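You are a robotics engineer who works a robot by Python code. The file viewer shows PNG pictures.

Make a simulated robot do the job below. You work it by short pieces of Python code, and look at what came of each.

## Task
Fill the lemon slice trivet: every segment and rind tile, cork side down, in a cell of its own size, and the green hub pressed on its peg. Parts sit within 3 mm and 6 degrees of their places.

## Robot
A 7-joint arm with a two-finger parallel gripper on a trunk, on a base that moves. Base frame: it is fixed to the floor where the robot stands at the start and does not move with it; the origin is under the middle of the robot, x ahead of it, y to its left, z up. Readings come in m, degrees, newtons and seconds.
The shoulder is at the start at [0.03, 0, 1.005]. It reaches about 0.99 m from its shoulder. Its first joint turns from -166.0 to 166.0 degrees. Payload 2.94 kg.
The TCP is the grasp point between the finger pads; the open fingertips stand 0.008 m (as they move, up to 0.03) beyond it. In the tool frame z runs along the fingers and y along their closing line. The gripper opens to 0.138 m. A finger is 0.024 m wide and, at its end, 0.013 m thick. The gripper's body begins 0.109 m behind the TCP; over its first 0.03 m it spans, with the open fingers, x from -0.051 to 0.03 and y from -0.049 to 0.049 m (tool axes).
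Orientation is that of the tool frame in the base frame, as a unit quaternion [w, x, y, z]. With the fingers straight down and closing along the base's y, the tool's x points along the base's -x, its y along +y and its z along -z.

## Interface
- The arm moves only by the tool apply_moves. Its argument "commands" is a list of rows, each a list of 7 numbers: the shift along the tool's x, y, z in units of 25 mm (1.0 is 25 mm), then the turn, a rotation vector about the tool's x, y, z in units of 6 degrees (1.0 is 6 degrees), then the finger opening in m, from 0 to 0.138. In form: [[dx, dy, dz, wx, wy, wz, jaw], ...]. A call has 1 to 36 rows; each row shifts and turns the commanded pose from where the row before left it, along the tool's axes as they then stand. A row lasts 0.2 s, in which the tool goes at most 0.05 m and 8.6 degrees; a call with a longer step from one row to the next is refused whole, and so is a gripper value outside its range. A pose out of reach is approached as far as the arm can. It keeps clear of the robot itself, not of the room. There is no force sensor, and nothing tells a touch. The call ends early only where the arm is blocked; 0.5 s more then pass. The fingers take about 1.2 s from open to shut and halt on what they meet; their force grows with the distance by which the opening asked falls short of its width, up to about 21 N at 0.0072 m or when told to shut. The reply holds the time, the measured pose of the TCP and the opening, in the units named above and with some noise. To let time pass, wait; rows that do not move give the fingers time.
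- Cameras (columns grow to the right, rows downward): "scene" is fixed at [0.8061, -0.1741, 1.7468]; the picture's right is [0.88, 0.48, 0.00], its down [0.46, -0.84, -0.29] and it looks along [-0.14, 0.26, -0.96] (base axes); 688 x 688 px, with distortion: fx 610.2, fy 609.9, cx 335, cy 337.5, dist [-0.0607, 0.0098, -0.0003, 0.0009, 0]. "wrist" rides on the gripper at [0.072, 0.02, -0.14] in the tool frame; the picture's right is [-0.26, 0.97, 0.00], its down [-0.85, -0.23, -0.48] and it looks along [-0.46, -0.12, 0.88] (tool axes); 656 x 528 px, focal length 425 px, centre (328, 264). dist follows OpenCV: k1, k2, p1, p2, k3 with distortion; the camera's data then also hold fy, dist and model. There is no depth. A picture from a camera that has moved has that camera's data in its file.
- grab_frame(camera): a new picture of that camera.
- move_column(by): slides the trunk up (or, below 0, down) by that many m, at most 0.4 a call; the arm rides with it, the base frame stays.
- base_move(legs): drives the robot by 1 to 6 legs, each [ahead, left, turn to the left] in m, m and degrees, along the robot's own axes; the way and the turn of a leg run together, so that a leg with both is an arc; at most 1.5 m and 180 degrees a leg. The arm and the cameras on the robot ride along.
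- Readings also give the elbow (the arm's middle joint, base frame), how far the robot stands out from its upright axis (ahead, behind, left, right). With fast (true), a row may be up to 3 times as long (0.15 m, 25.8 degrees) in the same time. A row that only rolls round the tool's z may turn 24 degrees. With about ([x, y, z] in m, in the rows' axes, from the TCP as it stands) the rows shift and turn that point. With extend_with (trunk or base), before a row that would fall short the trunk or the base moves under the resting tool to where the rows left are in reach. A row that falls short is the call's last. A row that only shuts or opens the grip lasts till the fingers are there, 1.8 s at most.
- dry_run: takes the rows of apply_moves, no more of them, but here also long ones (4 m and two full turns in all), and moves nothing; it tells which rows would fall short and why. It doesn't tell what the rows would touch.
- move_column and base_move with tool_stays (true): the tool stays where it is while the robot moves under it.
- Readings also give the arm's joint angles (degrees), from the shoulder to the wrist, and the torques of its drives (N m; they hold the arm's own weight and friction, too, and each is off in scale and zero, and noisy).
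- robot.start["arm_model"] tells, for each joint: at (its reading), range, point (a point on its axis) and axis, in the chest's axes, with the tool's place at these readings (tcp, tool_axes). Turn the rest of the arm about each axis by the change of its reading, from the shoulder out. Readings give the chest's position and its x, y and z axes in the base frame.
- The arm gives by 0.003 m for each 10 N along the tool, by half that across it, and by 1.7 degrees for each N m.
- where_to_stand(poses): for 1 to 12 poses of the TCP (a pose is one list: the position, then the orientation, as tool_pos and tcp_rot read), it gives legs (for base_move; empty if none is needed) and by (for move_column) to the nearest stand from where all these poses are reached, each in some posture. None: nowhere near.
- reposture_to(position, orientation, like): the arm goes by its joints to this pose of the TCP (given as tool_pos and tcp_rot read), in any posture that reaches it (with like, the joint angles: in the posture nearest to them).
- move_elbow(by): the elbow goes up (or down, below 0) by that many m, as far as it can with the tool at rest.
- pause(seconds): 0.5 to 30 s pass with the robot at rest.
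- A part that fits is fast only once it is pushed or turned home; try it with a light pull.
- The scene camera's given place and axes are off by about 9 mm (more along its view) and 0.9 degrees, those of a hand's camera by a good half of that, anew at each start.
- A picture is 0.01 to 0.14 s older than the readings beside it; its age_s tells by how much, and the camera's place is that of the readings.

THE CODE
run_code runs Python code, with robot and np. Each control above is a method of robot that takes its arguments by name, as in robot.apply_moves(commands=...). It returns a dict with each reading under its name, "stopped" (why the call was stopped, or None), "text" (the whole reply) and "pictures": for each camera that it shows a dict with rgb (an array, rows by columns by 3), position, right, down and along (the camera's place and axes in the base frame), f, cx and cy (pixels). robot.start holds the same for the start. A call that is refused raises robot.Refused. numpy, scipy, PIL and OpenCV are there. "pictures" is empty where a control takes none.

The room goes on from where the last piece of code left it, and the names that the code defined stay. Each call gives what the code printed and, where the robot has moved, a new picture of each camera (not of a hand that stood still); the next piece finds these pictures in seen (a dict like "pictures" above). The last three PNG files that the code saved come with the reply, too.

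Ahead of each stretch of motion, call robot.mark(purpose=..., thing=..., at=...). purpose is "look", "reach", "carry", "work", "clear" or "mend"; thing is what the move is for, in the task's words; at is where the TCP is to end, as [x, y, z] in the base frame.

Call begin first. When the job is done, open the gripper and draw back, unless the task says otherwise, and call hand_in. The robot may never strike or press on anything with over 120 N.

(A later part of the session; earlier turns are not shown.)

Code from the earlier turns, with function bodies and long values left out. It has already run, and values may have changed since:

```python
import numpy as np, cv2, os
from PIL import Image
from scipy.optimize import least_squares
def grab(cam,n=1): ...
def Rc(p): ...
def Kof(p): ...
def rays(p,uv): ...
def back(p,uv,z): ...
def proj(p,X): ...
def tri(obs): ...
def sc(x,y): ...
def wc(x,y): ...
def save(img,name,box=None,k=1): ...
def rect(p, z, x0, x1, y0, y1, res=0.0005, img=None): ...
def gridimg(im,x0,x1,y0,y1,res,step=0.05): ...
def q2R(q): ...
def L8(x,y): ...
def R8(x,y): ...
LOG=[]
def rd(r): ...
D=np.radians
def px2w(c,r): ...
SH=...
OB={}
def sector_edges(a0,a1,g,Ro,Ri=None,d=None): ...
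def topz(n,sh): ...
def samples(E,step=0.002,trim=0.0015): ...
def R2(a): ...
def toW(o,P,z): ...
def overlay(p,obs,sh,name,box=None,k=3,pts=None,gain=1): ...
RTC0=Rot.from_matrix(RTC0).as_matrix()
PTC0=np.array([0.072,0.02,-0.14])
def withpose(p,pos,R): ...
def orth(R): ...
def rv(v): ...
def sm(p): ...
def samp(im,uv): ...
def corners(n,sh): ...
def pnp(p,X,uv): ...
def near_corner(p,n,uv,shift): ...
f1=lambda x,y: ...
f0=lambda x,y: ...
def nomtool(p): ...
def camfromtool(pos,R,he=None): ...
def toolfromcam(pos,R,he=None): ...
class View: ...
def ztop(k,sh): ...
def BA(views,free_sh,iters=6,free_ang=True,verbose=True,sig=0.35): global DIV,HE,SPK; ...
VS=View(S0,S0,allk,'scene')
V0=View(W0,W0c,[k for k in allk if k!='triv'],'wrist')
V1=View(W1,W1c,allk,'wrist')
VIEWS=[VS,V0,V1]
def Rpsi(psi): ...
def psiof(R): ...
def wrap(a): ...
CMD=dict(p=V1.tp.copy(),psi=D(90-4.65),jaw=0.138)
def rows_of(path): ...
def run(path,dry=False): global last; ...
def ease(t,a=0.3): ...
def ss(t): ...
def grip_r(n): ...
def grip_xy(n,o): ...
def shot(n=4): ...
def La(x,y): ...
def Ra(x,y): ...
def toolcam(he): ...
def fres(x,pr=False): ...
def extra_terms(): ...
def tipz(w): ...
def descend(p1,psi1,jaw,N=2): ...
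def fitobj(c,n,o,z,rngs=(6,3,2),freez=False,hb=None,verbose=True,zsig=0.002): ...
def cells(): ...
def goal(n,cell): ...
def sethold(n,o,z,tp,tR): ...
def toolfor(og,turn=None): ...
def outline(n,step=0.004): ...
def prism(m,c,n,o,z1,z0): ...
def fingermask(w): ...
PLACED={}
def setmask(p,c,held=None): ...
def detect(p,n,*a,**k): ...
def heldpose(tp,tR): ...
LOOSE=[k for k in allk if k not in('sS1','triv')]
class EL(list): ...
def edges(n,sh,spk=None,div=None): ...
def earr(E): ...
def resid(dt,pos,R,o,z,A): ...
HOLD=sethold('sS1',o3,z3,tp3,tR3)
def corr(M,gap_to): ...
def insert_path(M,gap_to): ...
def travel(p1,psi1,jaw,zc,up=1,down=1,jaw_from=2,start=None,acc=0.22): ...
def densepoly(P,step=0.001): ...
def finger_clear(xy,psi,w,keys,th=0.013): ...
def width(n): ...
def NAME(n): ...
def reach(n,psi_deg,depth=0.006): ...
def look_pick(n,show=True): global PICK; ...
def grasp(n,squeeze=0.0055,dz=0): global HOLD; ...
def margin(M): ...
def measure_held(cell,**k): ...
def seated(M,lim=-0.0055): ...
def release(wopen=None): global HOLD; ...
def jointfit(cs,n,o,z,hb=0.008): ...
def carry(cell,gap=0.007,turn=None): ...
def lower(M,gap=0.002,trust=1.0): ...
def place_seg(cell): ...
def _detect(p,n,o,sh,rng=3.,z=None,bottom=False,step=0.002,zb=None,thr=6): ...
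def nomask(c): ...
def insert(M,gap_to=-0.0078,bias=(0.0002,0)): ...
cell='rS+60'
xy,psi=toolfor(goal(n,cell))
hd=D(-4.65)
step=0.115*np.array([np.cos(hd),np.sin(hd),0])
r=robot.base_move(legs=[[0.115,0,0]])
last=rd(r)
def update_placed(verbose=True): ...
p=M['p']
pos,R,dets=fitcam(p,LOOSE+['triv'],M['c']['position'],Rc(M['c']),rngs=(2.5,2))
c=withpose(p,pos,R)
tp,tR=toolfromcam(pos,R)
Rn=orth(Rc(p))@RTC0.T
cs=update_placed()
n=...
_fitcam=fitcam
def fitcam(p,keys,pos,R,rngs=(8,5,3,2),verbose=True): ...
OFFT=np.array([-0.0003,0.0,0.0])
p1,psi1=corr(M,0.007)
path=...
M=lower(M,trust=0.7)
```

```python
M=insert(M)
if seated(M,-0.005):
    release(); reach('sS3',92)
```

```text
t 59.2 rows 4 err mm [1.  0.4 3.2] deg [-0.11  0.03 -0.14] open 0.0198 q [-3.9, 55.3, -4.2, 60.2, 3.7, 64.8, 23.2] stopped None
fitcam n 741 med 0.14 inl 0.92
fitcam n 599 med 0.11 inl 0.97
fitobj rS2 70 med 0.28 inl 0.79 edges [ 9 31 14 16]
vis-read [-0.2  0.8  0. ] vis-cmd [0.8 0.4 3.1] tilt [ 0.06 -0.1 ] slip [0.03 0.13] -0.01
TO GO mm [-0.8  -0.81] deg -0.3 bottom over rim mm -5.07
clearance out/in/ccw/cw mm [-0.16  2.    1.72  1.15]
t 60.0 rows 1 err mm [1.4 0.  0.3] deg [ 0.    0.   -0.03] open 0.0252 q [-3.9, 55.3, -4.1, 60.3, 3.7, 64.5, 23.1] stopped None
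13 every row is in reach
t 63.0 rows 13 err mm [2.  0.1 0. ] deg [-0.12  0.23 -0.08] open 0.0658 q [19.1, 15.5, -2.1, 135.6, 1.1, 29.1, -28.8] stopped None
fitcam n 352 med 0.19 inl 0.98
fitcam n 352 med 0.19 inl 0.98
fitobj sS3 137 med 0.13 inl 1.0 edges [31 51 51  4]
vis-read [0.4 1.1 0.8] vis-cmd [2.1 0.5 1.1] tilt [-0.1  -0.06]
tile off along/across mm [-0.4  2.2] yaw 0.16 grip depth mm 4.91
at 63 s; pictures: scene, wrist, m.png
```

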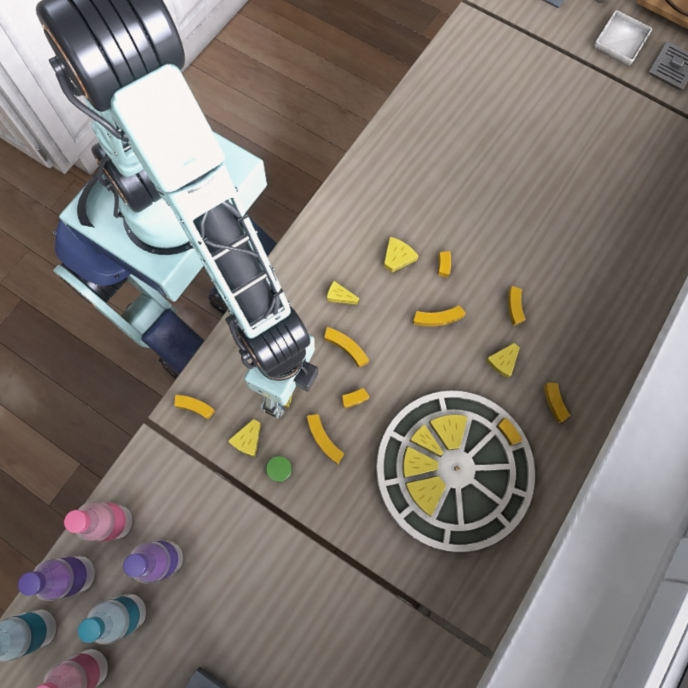

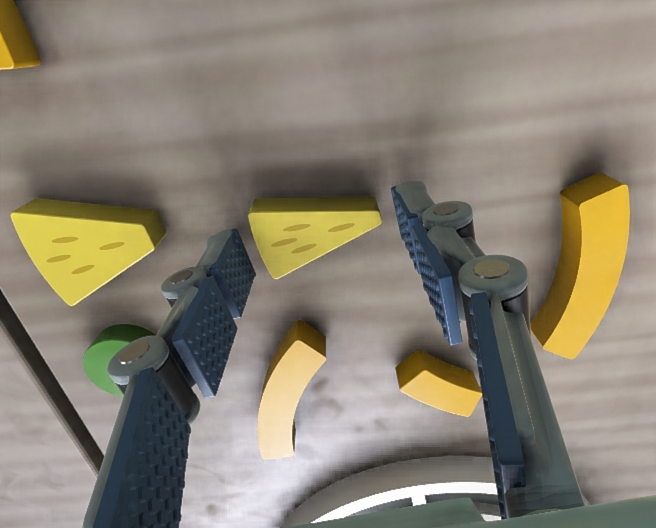

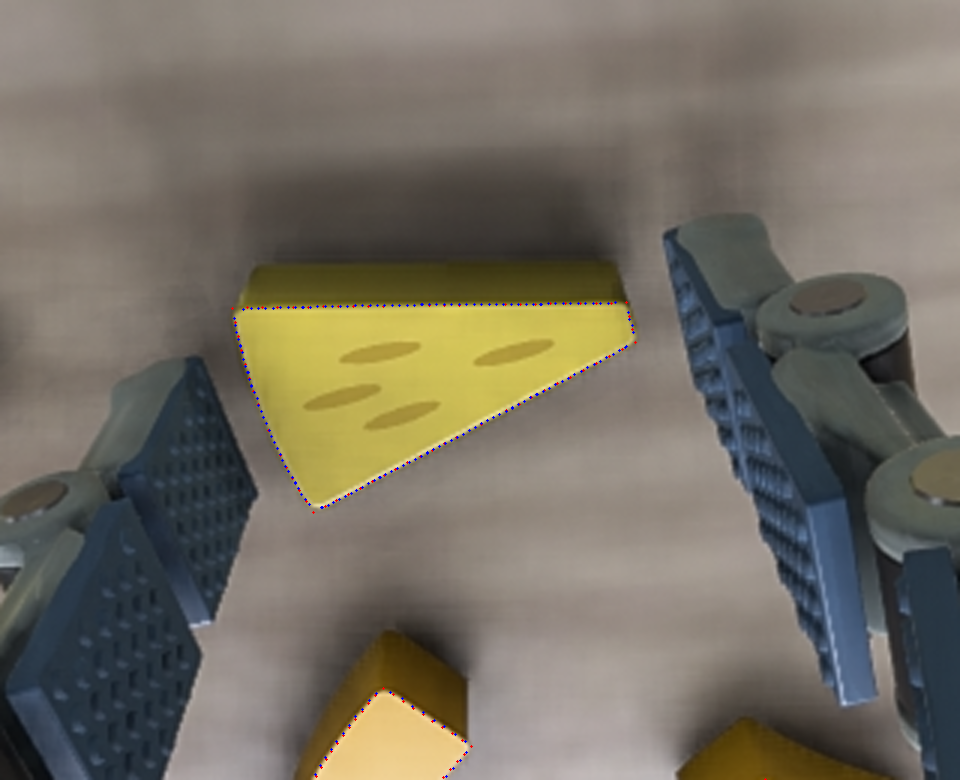

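```python
print([ (l['t'],l['chest axes'][2],l['joint torques'][1],l['joint torques'][3]) for l in LOG[-5:]])
def grasp(n,squeeze=0.0055,dz=0):
    global HOLD
    p=CMD['p']+[0,0,dz]; path=[(p,CMD['psi'],CMD['jaw']-0.004)] if dz else []
    run(path+[(p,CMD['psi'],width(n)-squeeze)]); LOOSE.remove(n)
    q=shot(); pos,R=PICK['c']['position']+[0,0,dz],Rc(PICK['c'])
    setmask(q,withpose(q,pos,R),(n,OB[n],topz(n,SH),SH['zt']))
    pos,R,dets=fitcam(q,LOOSE+['triv']+list(PLACED),pos,R,rngs=(5,3,2)); c=withpose(q,pos,R); tp,tR=toolfromcam(pos,R)
    o,z,d=fitobj(nomask(c),n,OB[n],topz(n,SH),rngs=(7,4,2)); HOLD=sethold(n,o,z,tp,tR); HOLD['img']=q
    HOLD['depth']=tipz(last['opening'])-HOLD['dz']
    print('held: off',((R2(-psiof(tR))@(grip_xy(n,o)-tp[:2]))*1e3).round(2),'yaw',np.degrees(wrap(2*HOLD['dth'])/2).round(2),'depth',round(HOLD['depth']*1e3,2),'opening',last['opening'])
    assert abs(last['opening']-width(n))<0.003
OFFT=np.array([0.0002,0.0,0.0]); OFF=np.array([0.001,0,0.0005])
grasp('sS3',dz=0.0013); M=place_seg('sS-70')
cs=update_placed(); k='rS2@in'; o,z,m_=jointfit([nomask(M['c']),cs],'rS2',OB[k],ztop(k,SH)); print(k,'top',(z-SH['zt']-SH['ht'])*1e3,(grip_xy('rS2',o)-grip_xy('rS2',goal('rS2','rS+60')))*1e3,m_)
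```

```text
[(57.6, [0.0001, 0.0, 1.0], -22.28, -7.23), (58.2, [0.0001, 0.0, 1.0], -22.51, -6.79), (59.2, [-0.0004, 0.0, 1.0], -20.67, -6.2), (60.0, [0.0, 0.0, 1.0], -23.42, -6.39), (63.0, [0.0001, -0.0001, 1.0], -10.79, -3.75)]
t 63.8 rows 2 err mm [ 1.  -0.6  0.3] deg [-0.12  0.11 -0.08] open 0.0541 q [19.0, 15.2, -2.1, 135.7, 1.0, 29.2, -28.7] stopped None
fitcam n 289 med 0.21 inl 0.97
fitcam n 289 med 0.22 inl 0.97
fitobj sS3 132 med 0.12 inl 1.0 edges [30 51 51]
held: off [-0.16  1.83] yaw 0.13 depth 4.18 opening 0.0541
12 psi 105.7 every row is in reach
t 66.5 rows 12 err mm [-0.5  0.4  0.4] deg [-0.2  -0.26 -0.19] open 0.0541 q [12.7, 52.3, 2.0, 63.0, -1.9, 64.5, -30.9] stopped None
fitcam n 812 med 0.15 inl 0.92
fitcam n 554 med 0.08 inl 0.99
fitobj sS3 115 med 0.15 inl 0.95 edges [14 50 51]
vis-read [-0.1  1.9 -0.6] vis-cmd [-0.2  1.4  0.1] tilt [ 0.14 -0.2 ] slip [ 0.08 -0.11] 0.13
TO GO mm [ 0.3 -1.2] deg -0.08 bottom over rim mm 7.09
clearance out/in/ccw/cw mm [ 2.37 -0.09  0.76  0.81]
t 67.1 rows 2 err mm [1.5 0.5 0.4] deg [-0.21 -0.14 -0.14] open 0.0541 q [12.8, 52.9, 2.0, 62.8, -1.9, 64.2, -31.0] stopped None
fitcam n 777 med 0.14 inl 0.93
fitcam n 543 med 0.09 inl 1.0
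fitobj sS3 112 med 0.14 inl 0.9 edges [14 47 51]
vis-read [-0.7  1.1  0.7] vis-cmd [0.6 0.9 0.9] tilt [ 0.09 -0.18] slip [ 0.07 -0.01] 0.01
TO GO mm [-0.54 -0.48] deg 0.05 bottom over rim mm 2.91
clearance out/in/ccw/cw mm [1.33 0.84 0.39 1.69]
rS2@in top 9.84625859405983 [0.72539518 0.31295159] 0.1093614396861394
at 67 s; pictures: scene, wrist, m.png
```

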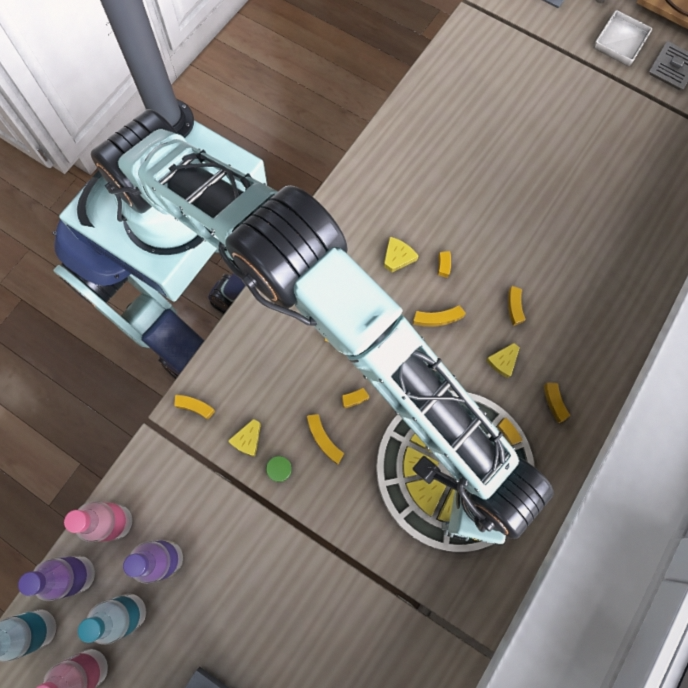

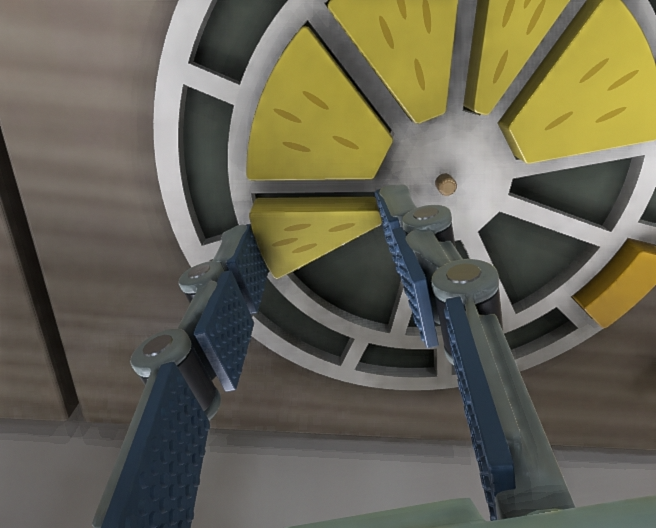

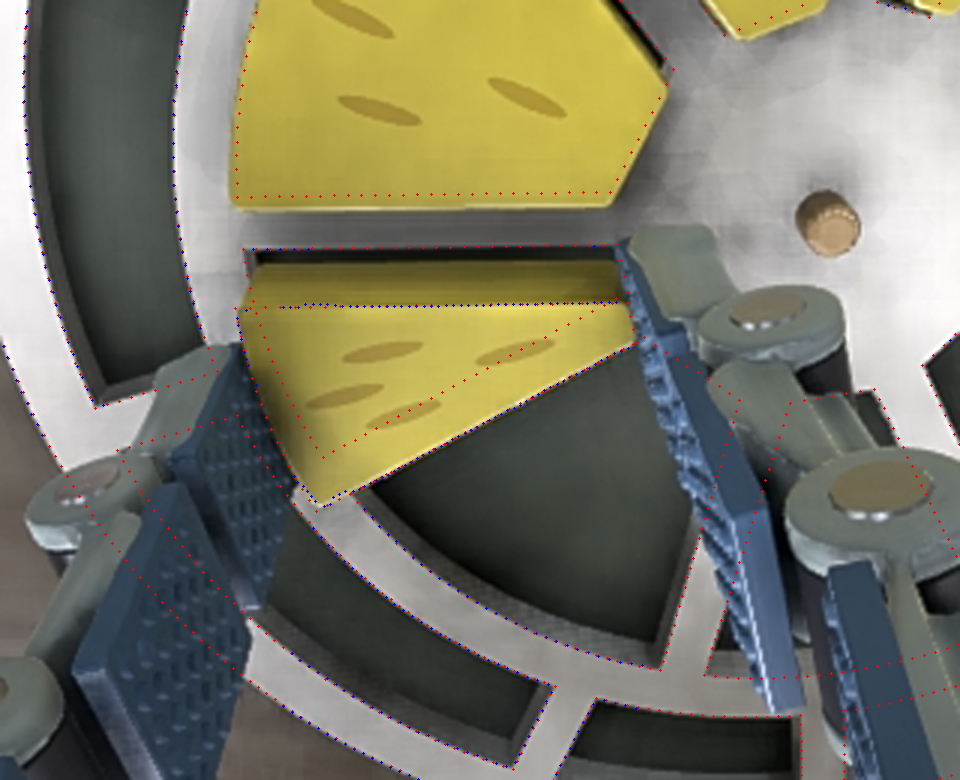

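```python
print(finger_clear(M['tp'][:2]+M['dxy'],psiof(M['tR']),last['opening'],list(PLACED)))
M=insert(M,bias=(-0.0001,0)); print(last['chest axes'][2],last['joint torques'])
def look_only(tag=''):
    p=shot(); tp,tR=nomtool(p); pos,R=camfromtool(tp,tR); setmask(p,withpose(p,pos,R))
    pos,R,dets=fitcam(p,LOOSE+['triv']+list(PLACED),pos,R,rngs=(6,4,2.5,2),verbose=False); c=withpose(p,pos,R); tp2,tR=toolfromcam(pos,R)
    print(tag,'vis-cmd',((tp2-CMD['p'])*1e3).round(2),'tips over rim',round((tp2[2]-tipz(last['opening'])-SH['zt']-SH['ht'])*1e3,2),last['chest axes'][2]); return c,tp2,tR
print('tips over rim',(M['tp'][2]-tipz(last['opening'])-SH['zt']-SH['ht'])*1e3)
if seated(M,-0.005):
    release(); c,tp,tR=look_only('released')
    k='sS3@in'; o,z,d=fitobj(nomask(c),'sS3',OB[k],ztop(k,SH),freez=True,zsig=0.02,hb=0.008); print('top',(z-SH['zt']-SH['ht'])*1e3,(M['z']-SH['zt']-SH['ht'])*1e3)
    a=overlay(M['c'],{},SH,None,(230,160,430,300),5); b=overlay(c,{},SH,None,(230,160,430,300),5); Image.fromarray(np.vstack([a,b])).save('a.png')
```

```text
('sL1@in', np.float64(3.1))
t 68.1 rows 4 err mm [1.  0.5 2.4] deg [-0.21 -0.14 -0.17] open 0.0541 q [12.7, 53.5, 2.0, 63.1, -2.0, 63.3, -30.9] stopped None
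fitcam n 785 med 0.15 inl 0.89
fitcam n 568 med 0.09 inl 0.98
fitobj sS3 113 med 0.37 inl 0.82 edges [11 51 51]
vis-read [-0.9  1.6 -0. ] vis-cmd [0.8 1.6 2.7] tilt [ 0.06 -0.19] slip [-0.11 -0.11] -0.36
TO GO mm [-0.06 -0.69] deg 0.44 bottom over rim mm -6.05
clearance out/in/ccw/cw mm [1.66 0.48 0.52 1.01]
[-0.0007, 0.0003, 1.0] [-1.24, -18.9, 0.11, -5.61, -0.11, -0.21, 0.09]
tips over rim 5.831290038770563
t 68.8 rows 1 err mm [ 1.4  0.1 -0.9] deg [-0.1  -0.13 -0.17] open 0.0592 q [12.7, 53.7, 2.0, 63.3, -2.0, 63.0, -30.9] stopped None
released vis-cmd [ 0.91  1.49 -1.04] tips over rim 2.51 [-0.0001, 0.0, 1.0]
fitobj sS3 136 med 0.26 inl 0.88 edges [30 51 51  4]
top 9.111131832232974 10.009171948028948
at 69 s; pictures: scene, wrist, m.png, a.png
```

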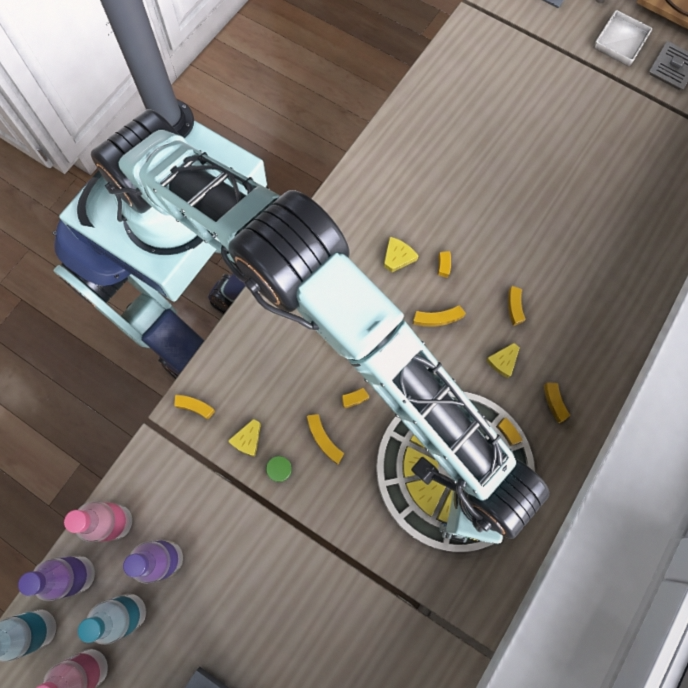

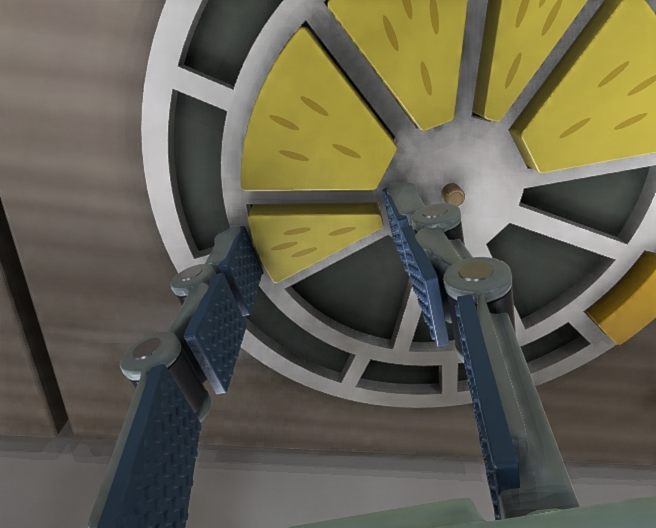

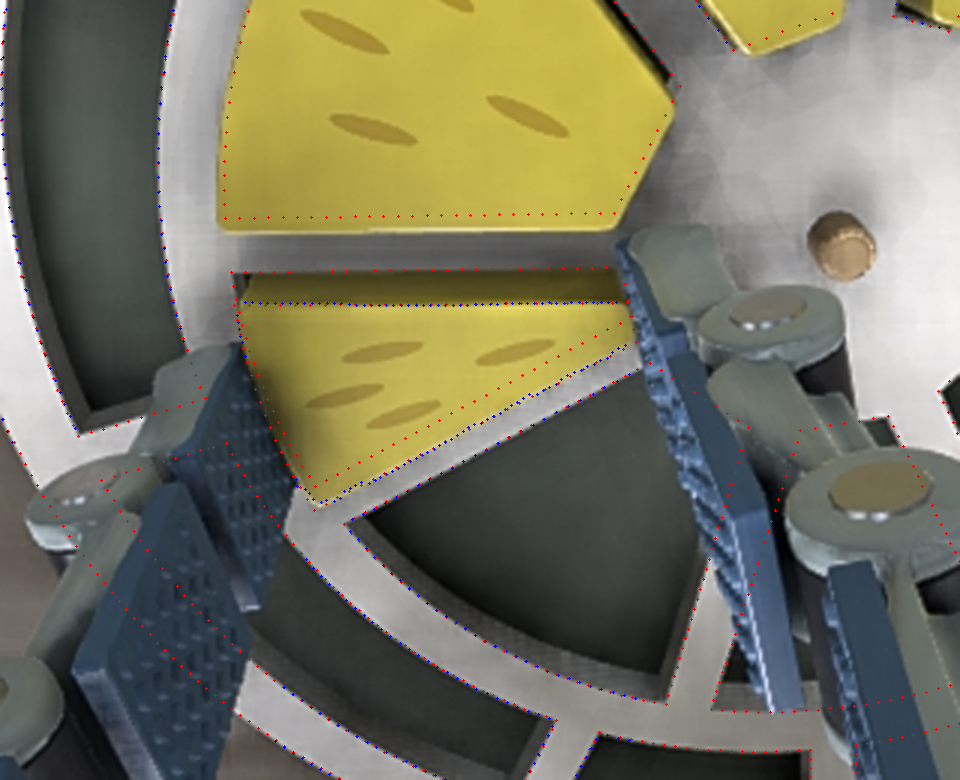

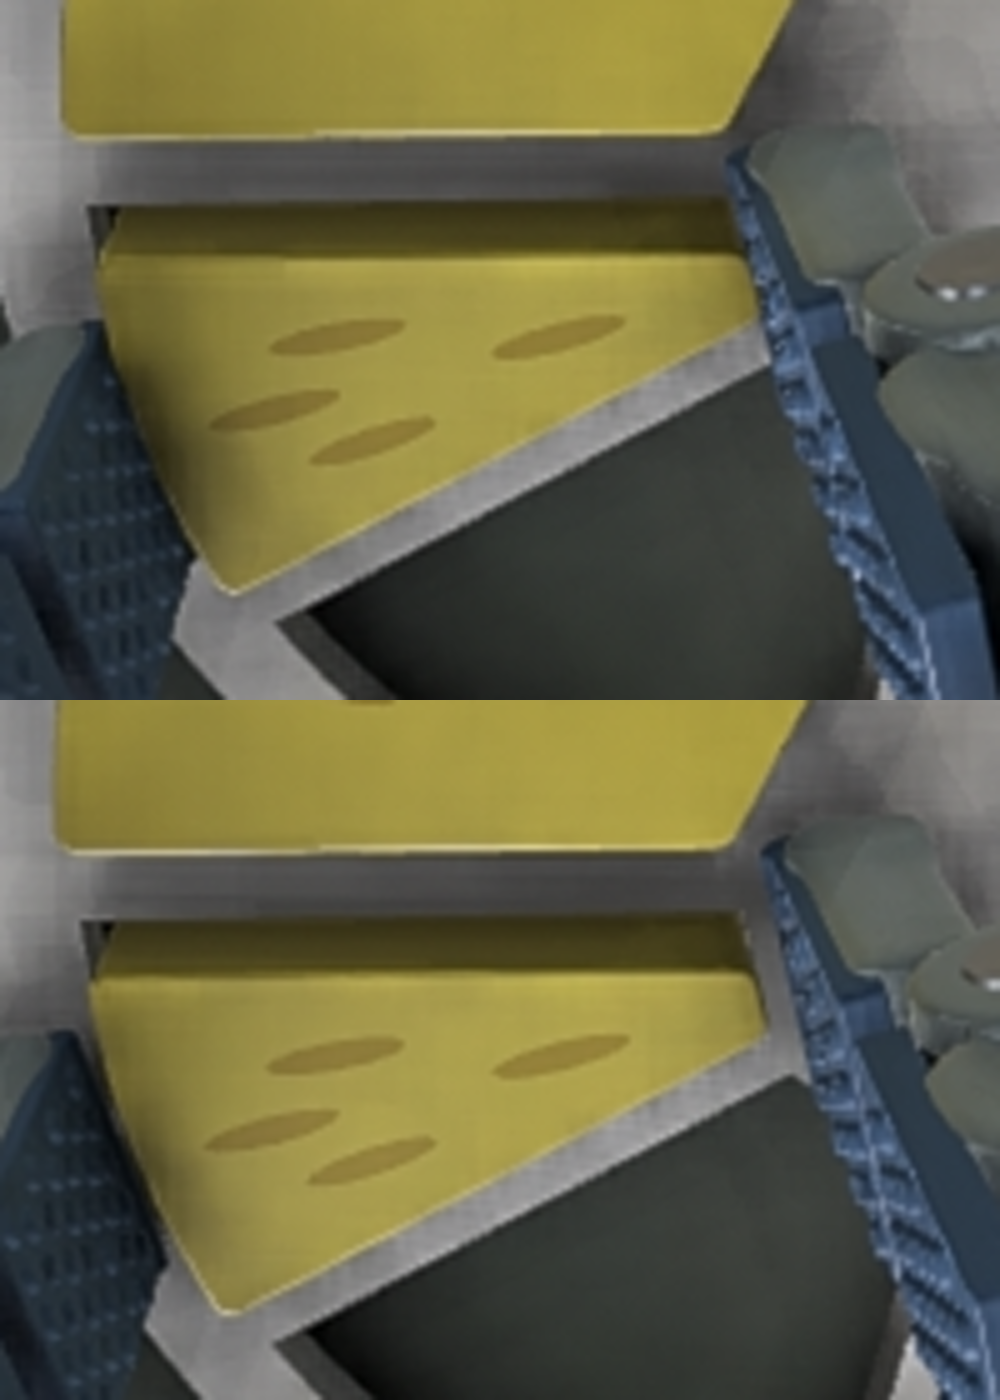

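```python
SH['hf']=SH['ht']+0.0096-SH['hs']
def insert(M,gap_to=-0.0068,bias=(0,0)):
    M2=dict(M,dxy=M['dxy']*0.8+np.array(bias),da=0.6*M['da']); run(insert_path(M2,gap_to)); return measure_held(M['cell'])
OFF=np.array([0.0005,0.0003,0.0005]); OFFT=np.array([0.0003,0.0006,0.0003])
P=reach('sM3',78,depth=0.0055)
if 3.5<P['depth']*1e3<7.3 and np.abs(P['e']).max()<0.004:
    grasp('sM3'); M=place_seg('sM+10')
```

```text
11 every row is in reach
t 71.2 rows 11 err mm [ 0.3 -0.1  0.5] deg [-0.22  0.14 -0.16] open 0.0659 q [-14.6, 47.8, -2.9, 76.6, 2.3, 55.7, 19.2] stopped None
fitcam n 455 med 0.14 inl 0.93
fitcam n 427 med 0.13 inl 0.95
fitobj sM3 157 med 0.11 inl 1.0 edges [46 51 51  9]
vis-read [-0.2  0.1  1.7] vis-cmd [0.8 0.4 1.7] tilt [-0.16 -0.26]
tile off along/across mm [-0.4  0.3] yaw 0.26 grip depth mm 4.31
t 72.0 rows 1 err mm [ 0.2 -0.1  0.8] deg [-0.22  0.14 -0.16] open 0.0537 q [-14.6, 47.8, -2.9, 76.6, 2.3, 55.7, 19.2] stopped None
fitcam n 368 med 0.13 inl 0.96
fitcam n 343 med 0.11 inl 0.99
fitobj sM3 143 med 0.14 inl 0.99 edges [41 51 51]
held: off [-0.25 -0.15] yaw 0.2 depth 5.79 opening 0.0537
20 psi 190.7 every row is in reach
t 76.2 rows 20 err mm [ 2.2 -0.5 -0.6] deg [0.06 0.25 0.06] open 0.0537 q [13.7, 59.1, 19.2, 52.5, -17.4, 70.9, -103.1] stopped None
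fitcam n 953 med 0.18 inl 0.93
fitcam n 652 med 0.12 inl 0.99
fitobj sM3 125 med 0.17 inl 0.98 edges [23 51 51]
vis-read [-2.   0.9  1.3] vis-cmd [ 0.7 -0.1  0.4] tilt [-0.24  0.08] slip [-0.18 -0.44] -0.06
TO GO mm [-0.1   1.09] deg -0.07 bottom over rim mm 7.13
clearance out/in/ccw/cw mm [0.95 1.04 2.08 0.05]
t 76.9 rows 2 err mm [ 2.1 -2.1  0.5] deg [-0.01  0.16  0.01] open 0.0537 q [13.7, 59.3, 19.1, 52.8, -17.4, 70.4, -103.0] stopped None
fitcam n 874 med 0.18 inl 0.93
fitcam n 592 med 0.13 inl 0.99
fitobj sM3 124 med 0.17 inl 0.96 edges [22 51 51]
vis-read [-2.   1.6 -0.1] vis-cmd [ 0.6 -0.5  0.6] tilt [-0.2   0.05] slip [-0.11 -0.51] 0.03
TO GO mm [-0.2   0.94] deg -0.12 bottom over rim mm 2.23
clearance out/in/ccw/cw mm [0.84 1.17 1.98 0.19]
at 77 s; pictures: scene, wrist, m.png
```

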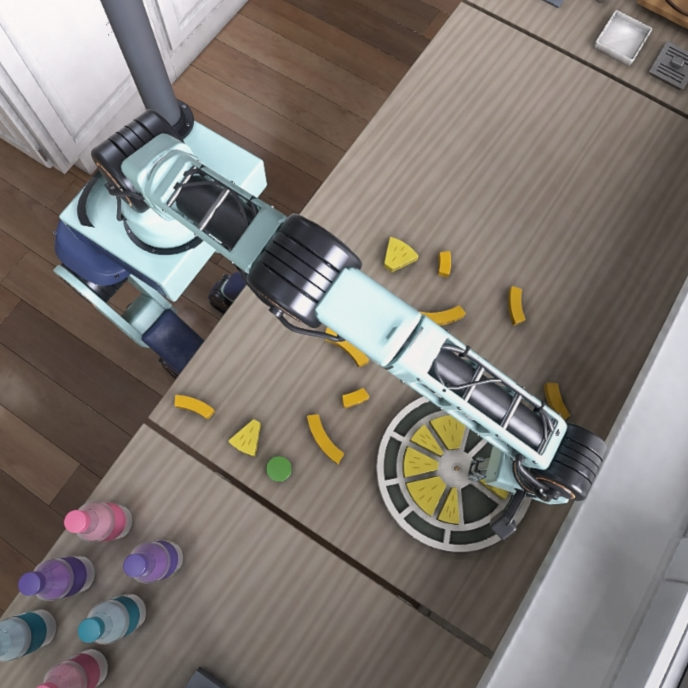

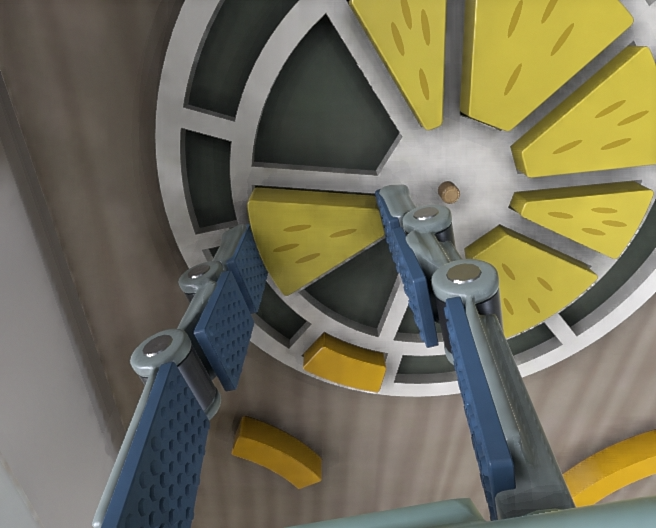

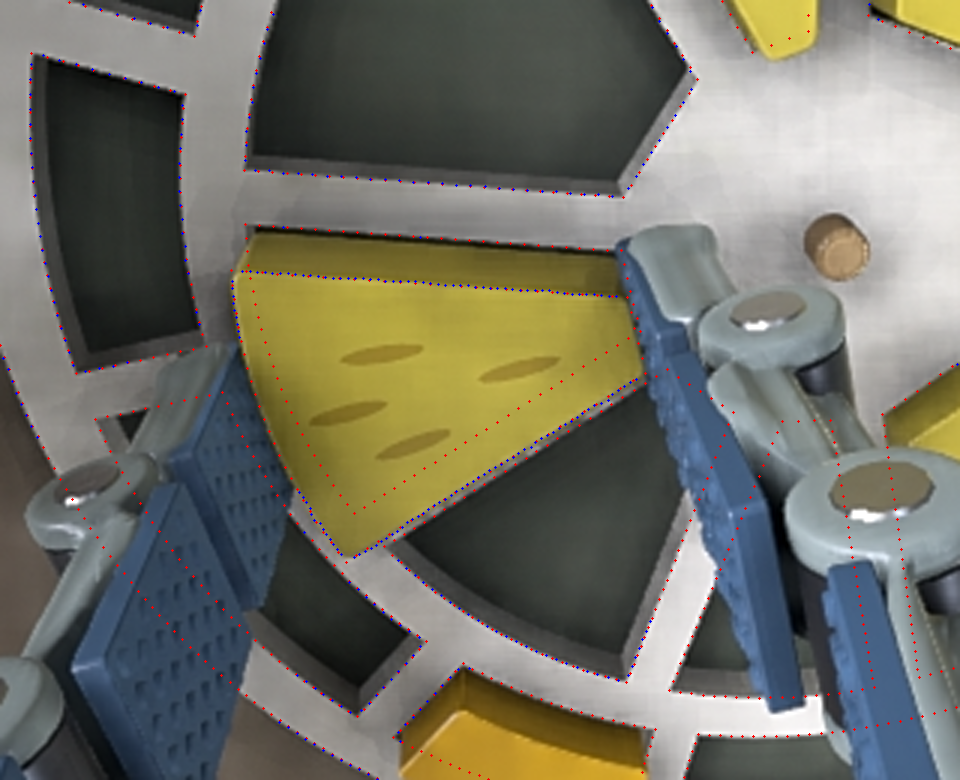

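```python
M=insert(M,bias=(0,0.0002))
if seated(M,-0.0045):
    release(); P=reach('sS2',187,depth=0.0055)
```

```text
t 78.0 rows 4 err mm [ 1.5 -1.7  0.6] deg [-0.09  0.07  0.17] open 0.0537 q [13.5, 59.8, 19.0, 53.4, -17.6, 69.3, -102.7] stopped None
fitcam n 843 med 0.18 inl 0.91
fitcam n 580 med 0.12 inl 0.99
fitobj sM3 123 med 0.15 inl 0.94 edges [21 51 51]
vis-read [-0.9  1.9  0.9] vis-cmd [1.  0.1 1.2] tilt [-0.18  0.04] slip [-0.1  -0.51] -0.04
TO GO mm [-0.5 -0.6] deg -0.03 bottom over rim mm -6.14
clearance out/in/ccw/cw mm [0.46 1.76 0.86 1.79]
t 78.6 rows 1 err mm [ 2.2 -1.9 -0.4] deg [-0.09  0.07  0.17] open 0.0593 q [13.6, 59.8, 19.0, 53.6, -17.6, 69.0, -102.7] stopped None
14 every row is in reach
t 81.9 rows 14 err mm [0.9 0.1 0.2] deg [-0.1   0.24 -0.16] open 0.0659 q [9.7, 14.3, 25.1, 139.8, -12.8, 28.1, -75.7] stopped None
fitcam n 270 med 0.26 inl 0.86
fitcam n 271 med 0.27 inl 0.86
fitobj sS2 131 med 0.13 inl 0.98 edges [25 51 51  4]
vis-read [-0.5  0.7 -0.9] vis-cmd [ 2.  -0.  -0.4] tilt [-0.44  0.01]
tile off along/across mm [ 1.5 -0.4] yaw 0.16 grip depth mm 6.38
at 82 s; pictures: scene, wrist, m.png
```

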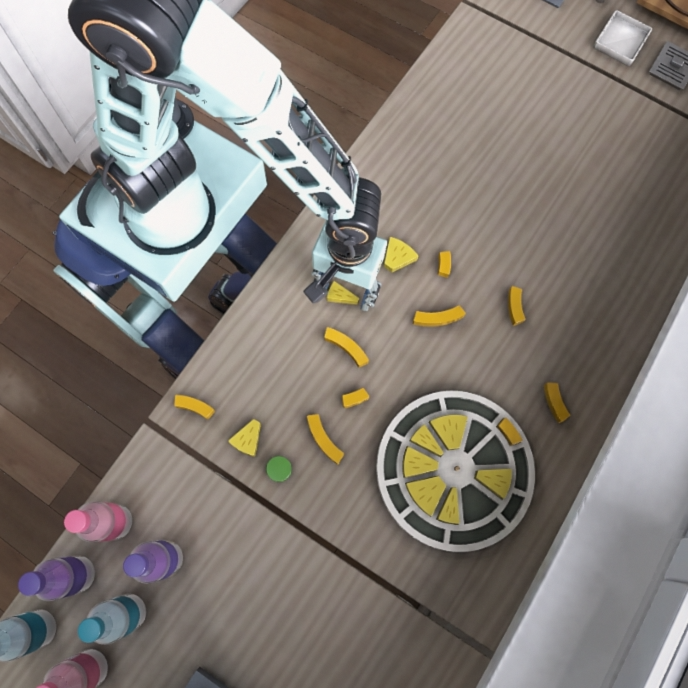

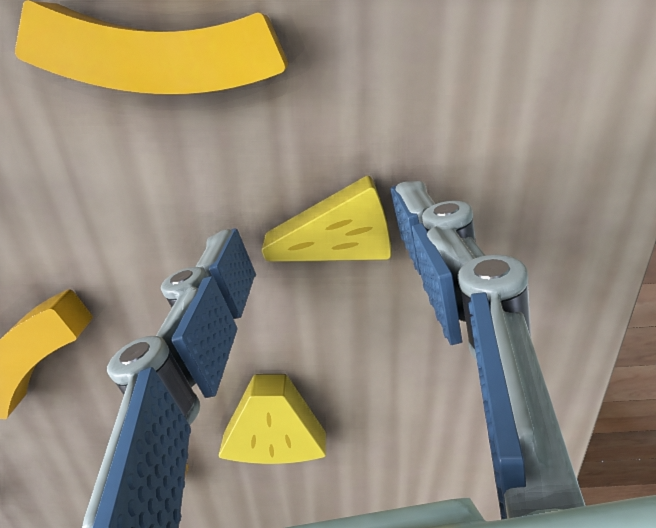

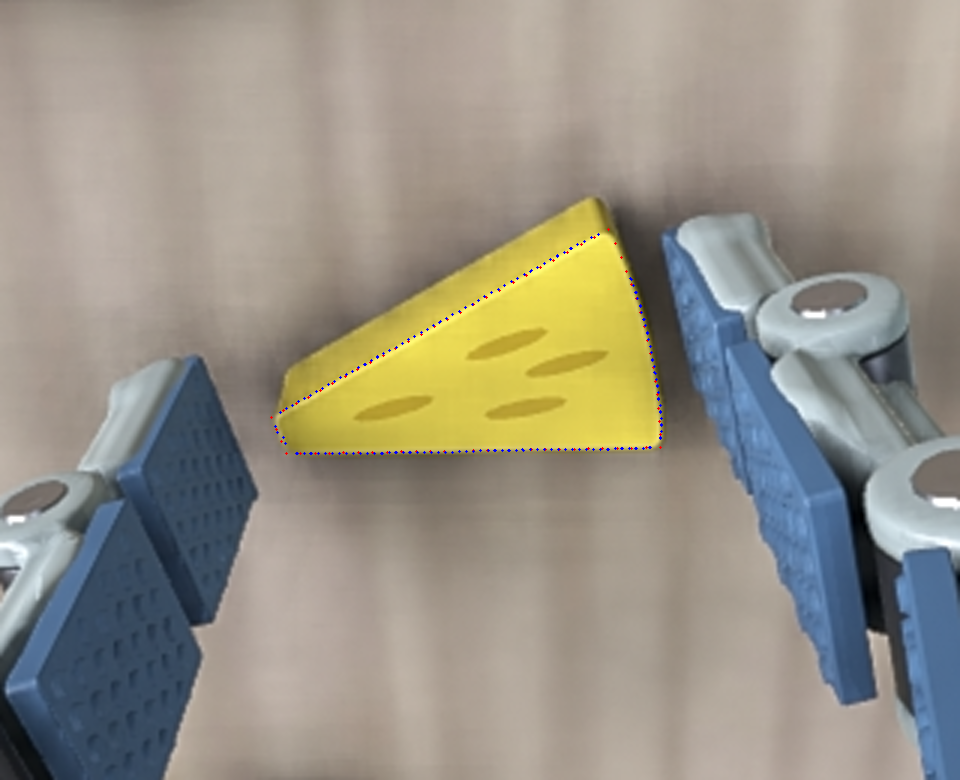

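```python
v=View(P['p'],P['c'],list(LOOSE),'wrist'); v.detect(2); VIEWS.append(v)
grasp('sS2'); M=place_seg('sS+90')
print(finger_clear(M['tp'][:2]+M['dxy'],psiof(M['tR']),last['opening'],list(PLACED)),finger_clear(M['tp'][:2]+M['dxy'],psiof(M['tR']),last['opening']+0.006,list(PLACED)))
```

```text
t 82.6 rows 1 err mm [0.7 0.1 0.4] deg [-0.01  0.16 -0.16] open 0.0538 q [9.8, 14.2, 25.2, 139.9, -12.8, 28.1, -75.7] stopped None
fitcam n 190 med 0.22 inl 0.86
fitobj sS2 108 med 0.11 inl 1.0 edges [ 7 50 51]
held: off [-0.2  -0.28] yaw 0.27 depth 6.07 opening 0.0538
19 psi 85.6 every row is in reach
t 86.6 rows 19 err mm [ 2.5 -3.3 -1. ] deg [ 0.    0.   -0.03] open 0.0538 q [2.9, 46.7, 1.5, 74.1, -1.3, 59.2, -1.4] stopped None
fitcam n 908 med 0.17 inl 0.88
fitcam n 532 med 0.1 inl 0.97
fitobj sS2 105 med 0.11 inl 0.98 edges [ 4 50 51]
vis-read [-0.2  1.4  0.8] vis-cmd [ 1.8 -1.4  0.1] tilt [0.03 0.07] slip [0.4  0.59] -0.1
TO GO mm [-1.9   1.38] deg 0.04 bottom over rim mm 6.76
clearance out/in/ccw/cw mm [ 1.96 -0.08  2.71 -1.11]
t 87.3 rows 2 err mm [ 1.4 -1.5 -0.5] deg [ 0.    0.11 -0.06] open 0.0538 q [2.8, 46.8, 1.5, 74.8, -1.3, 58.5, -1.3] stopped None
fitcam n 868 med 0.19 inl 0.87
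fitcam n 509 med 0.12 inl 0.97
fitobj sS2 106 med 0.11 inl 0.97 edges [ 4 51 51]
vis-read [-0.6  0.6 -0.1] vis-cmd [ 0.8 -0.9  0. ] tilt [0.02 0.05] slip [0.37 0.56] -0.12
TO GO mm [0.12 0.72] deg 0.01 bottom over rim mm 1.82
clearance out/in/ccw/cw mm [1.86 0.43 0.86 1.01]
('sL3@in', np.float64(0.5)) ('sL3@in', np.float64(1.4))
at 87 s; pictures: scene, wrist, m.png
```

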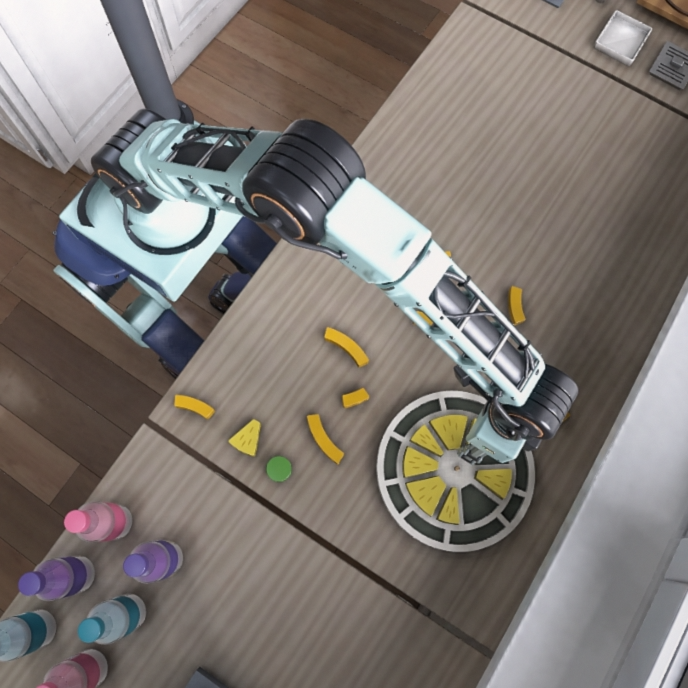

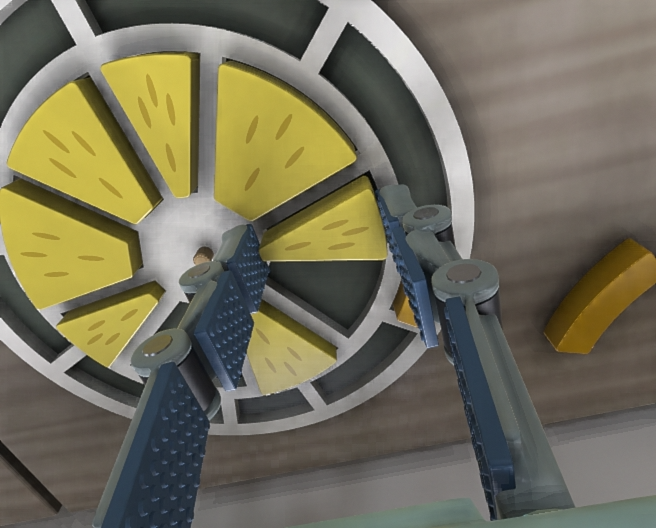

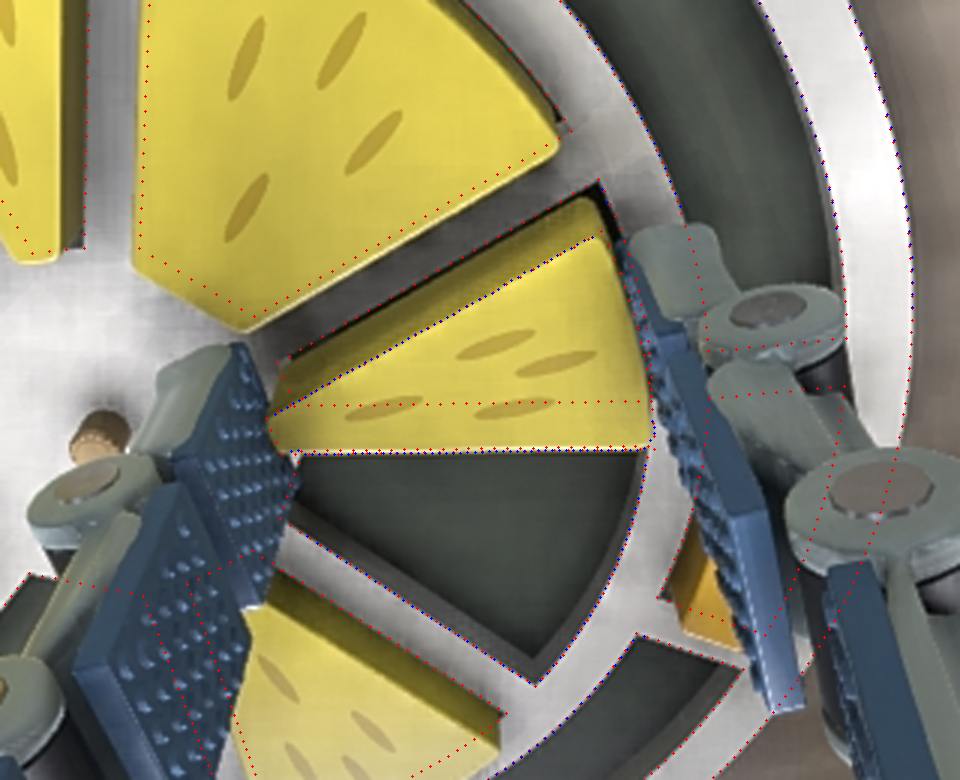

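```python
M=insert(M,bias=(0.0001,0.0003))
if seated(M,-0.0045):
    release(); OFF=np.array([0.001,0.0,0.0003]); P=reach('sM2',90,depth=0.0038)
```

```text
t 88.3 rows 4 err mm [ 2.4 -1.2  2.2] deg [ 0.    0.   -0.06] open 0.0538 q [2.7, 47.5, 1.5, 74.9, -1.3, 57.6, -1.2] stopped None
fitcam n 846 med 0.19 inl 0.89
fitcam n 503 med 0.11 inl 0.97
fitobj sS2 103 med 0.14 inl 0.97 edges [ 0 51 51  1]
vis-read [-0.9  1.   0.4] vis-cmd [ 1.1 -0.1  1.7] tilt [0.06 0.05] slip [0.05 1.91] -0.07
TO GO mm [-0.04 -2.25] deg -0.05 bottom over rim mm -5.12
clearance out/in/ccw/cw mm [-1.09  3.4   1.6   1.8 ]
at 88 s; pictures: scene, wrist, m.png
```

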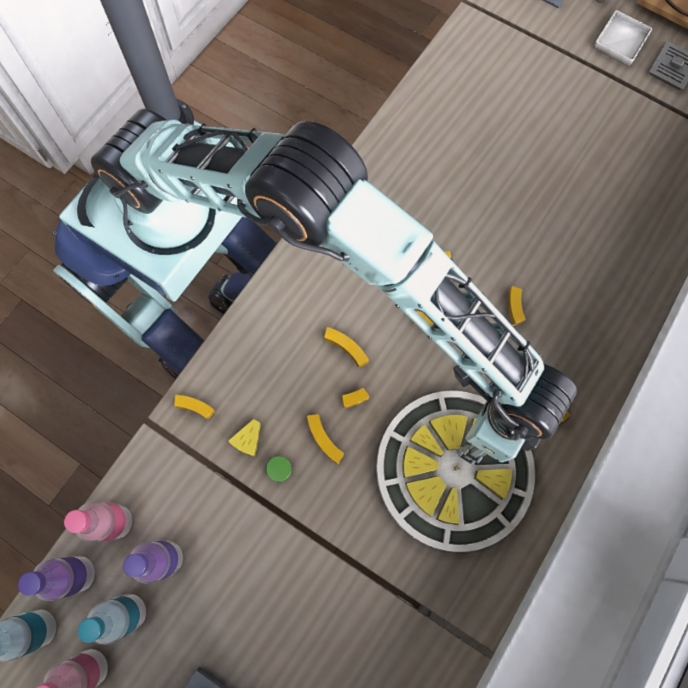

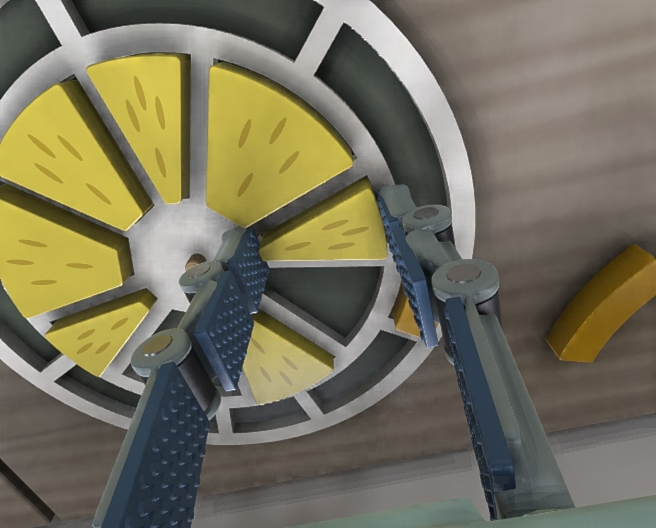

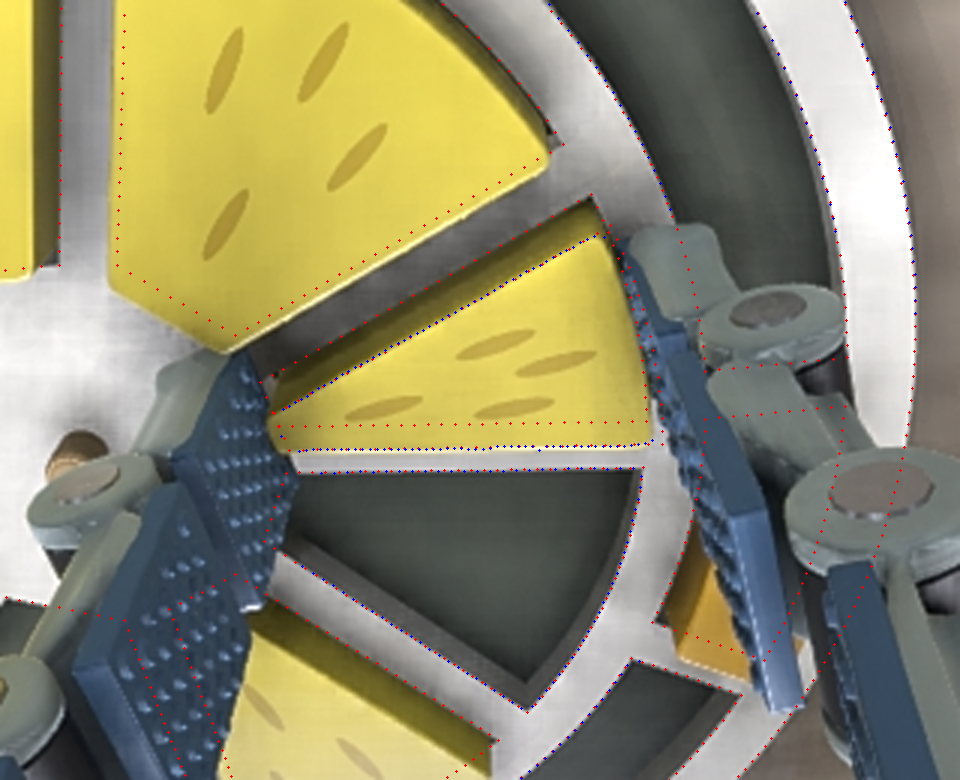

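```python
def fitobj(c,n,o,z,rngs=(6,3,2),freez=False,hb=None,verbose=True,zsig=0.002):
    A=earr(edges(n,SH)); pos,R=c['position'],Rc(c); o=np.array(o[:3],float); z0=z
    hb=topz(n,SH)-SH['zt'] if hb is None else hb
    pri=None
    if 'rd' in c and abs(c['rd']['opening']-width(n))<0.0015:
        tp,tR=toolfromcam(pos,R); gc=tp+tR[:,2]*(tp[2]-z)
        if np.linalg.norm(gc[:2]-grip_xy(n,o))<0.01: pri=(gc[:2],tR[:2,1])
    for rng in rngs:
        ds=[d for d in (detect(c,n,o,SH,rng,z=z,zb=z-hb,step=0.001),) if d]
        def f(x):
            r=np.concatenate([resid(d,pos,R,o+x[:3]*1e-3,z+(x[3]*1e-3 if freez else 0),A) for d in ds]); c_=max(0.4,rng/4)
            e=0 if pri is None else ((grip_xy(n,o+x[:3]*1e-3)-pri[0])@pri[1]+0.0001)/0.0001
            return np.r_[np.sign(r)*c_*np.sqrt(np.log1p((r/c_)**2)),x[:3]*1e-3,(z+x[3]*1e-3-z0)/zsig,e]
        so=least_squares(f,np.zeros(4)); o=o+so.x[:3]*1e-3; z+=so.x[3]*1e-3*freez
    r=resid(ds[0],pos,R,o,z,A)
    if verbose: print('fitobj',n,len(r),'med',np.median(np.abs(r)).round(2),'inl',(np.abs(r)<0.7).mean().round(2),'edges',np.bincount(ds[0]['I'])[:5])
    return o,z,ds[0]
M=measure_held('sS+90',show=False)
if seated(M,-0.0045):
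    release(); OFF=np.array([0.001,0.0,0.0003]); P=reach('sM2',90,depth=0.0038)
```

```text
fitcam n 846 med 0.18 inl 0.89
fitcam n 503 med 0.11 inl 0.97
fitobj sS2 108 med 0.43 inl 0.56 edges [ 6 51 51]
vis-read [-0.9  1.   0.4] vis-cmd [ 1.1 -0.1  1.7] tilt [0.07 0.05] slip [0.32 0.18] 0.05
TO GO mm [-0.31 -0.52] deg -0.17 bottom over rim mm -5.13
clearance out/in/ccw/cw mm [0.55 1.69 1.48 0.92]
t 88.9 rows 1 err mm [ 1.5 -0.7 -0.3] deg [ 0.11 -0.   -0.06] open 0.0591 q [2.7, 47.5, 1.6, 75.0, -1.3, 57.4, -1.3] stopped None
13 every row is in reach
t 91.9 rows 13 err mm [0.4 0.6 1.9] deg [ 0.    0.   -0.25] open 0.0661 q [33.5, 19.2, -2.5, 128.7, 1.5, 32.2, -42.0] stopped None
fitcam n 219 med 0.15 inl 0.96
fitobj sM2 157 med 0.08 inl 1.0 edges [46 51 51  9]
vis-read [0.4 1.2 0.3] vis-cmd [1.  1.4 2. ] tilt [-0.09 -0.01]
tile off along/across mm [-1.4 -0. ] yaw 0.29 grip depth mm 2.08
at 92 s; pictures: scene, wrist, m.png
```

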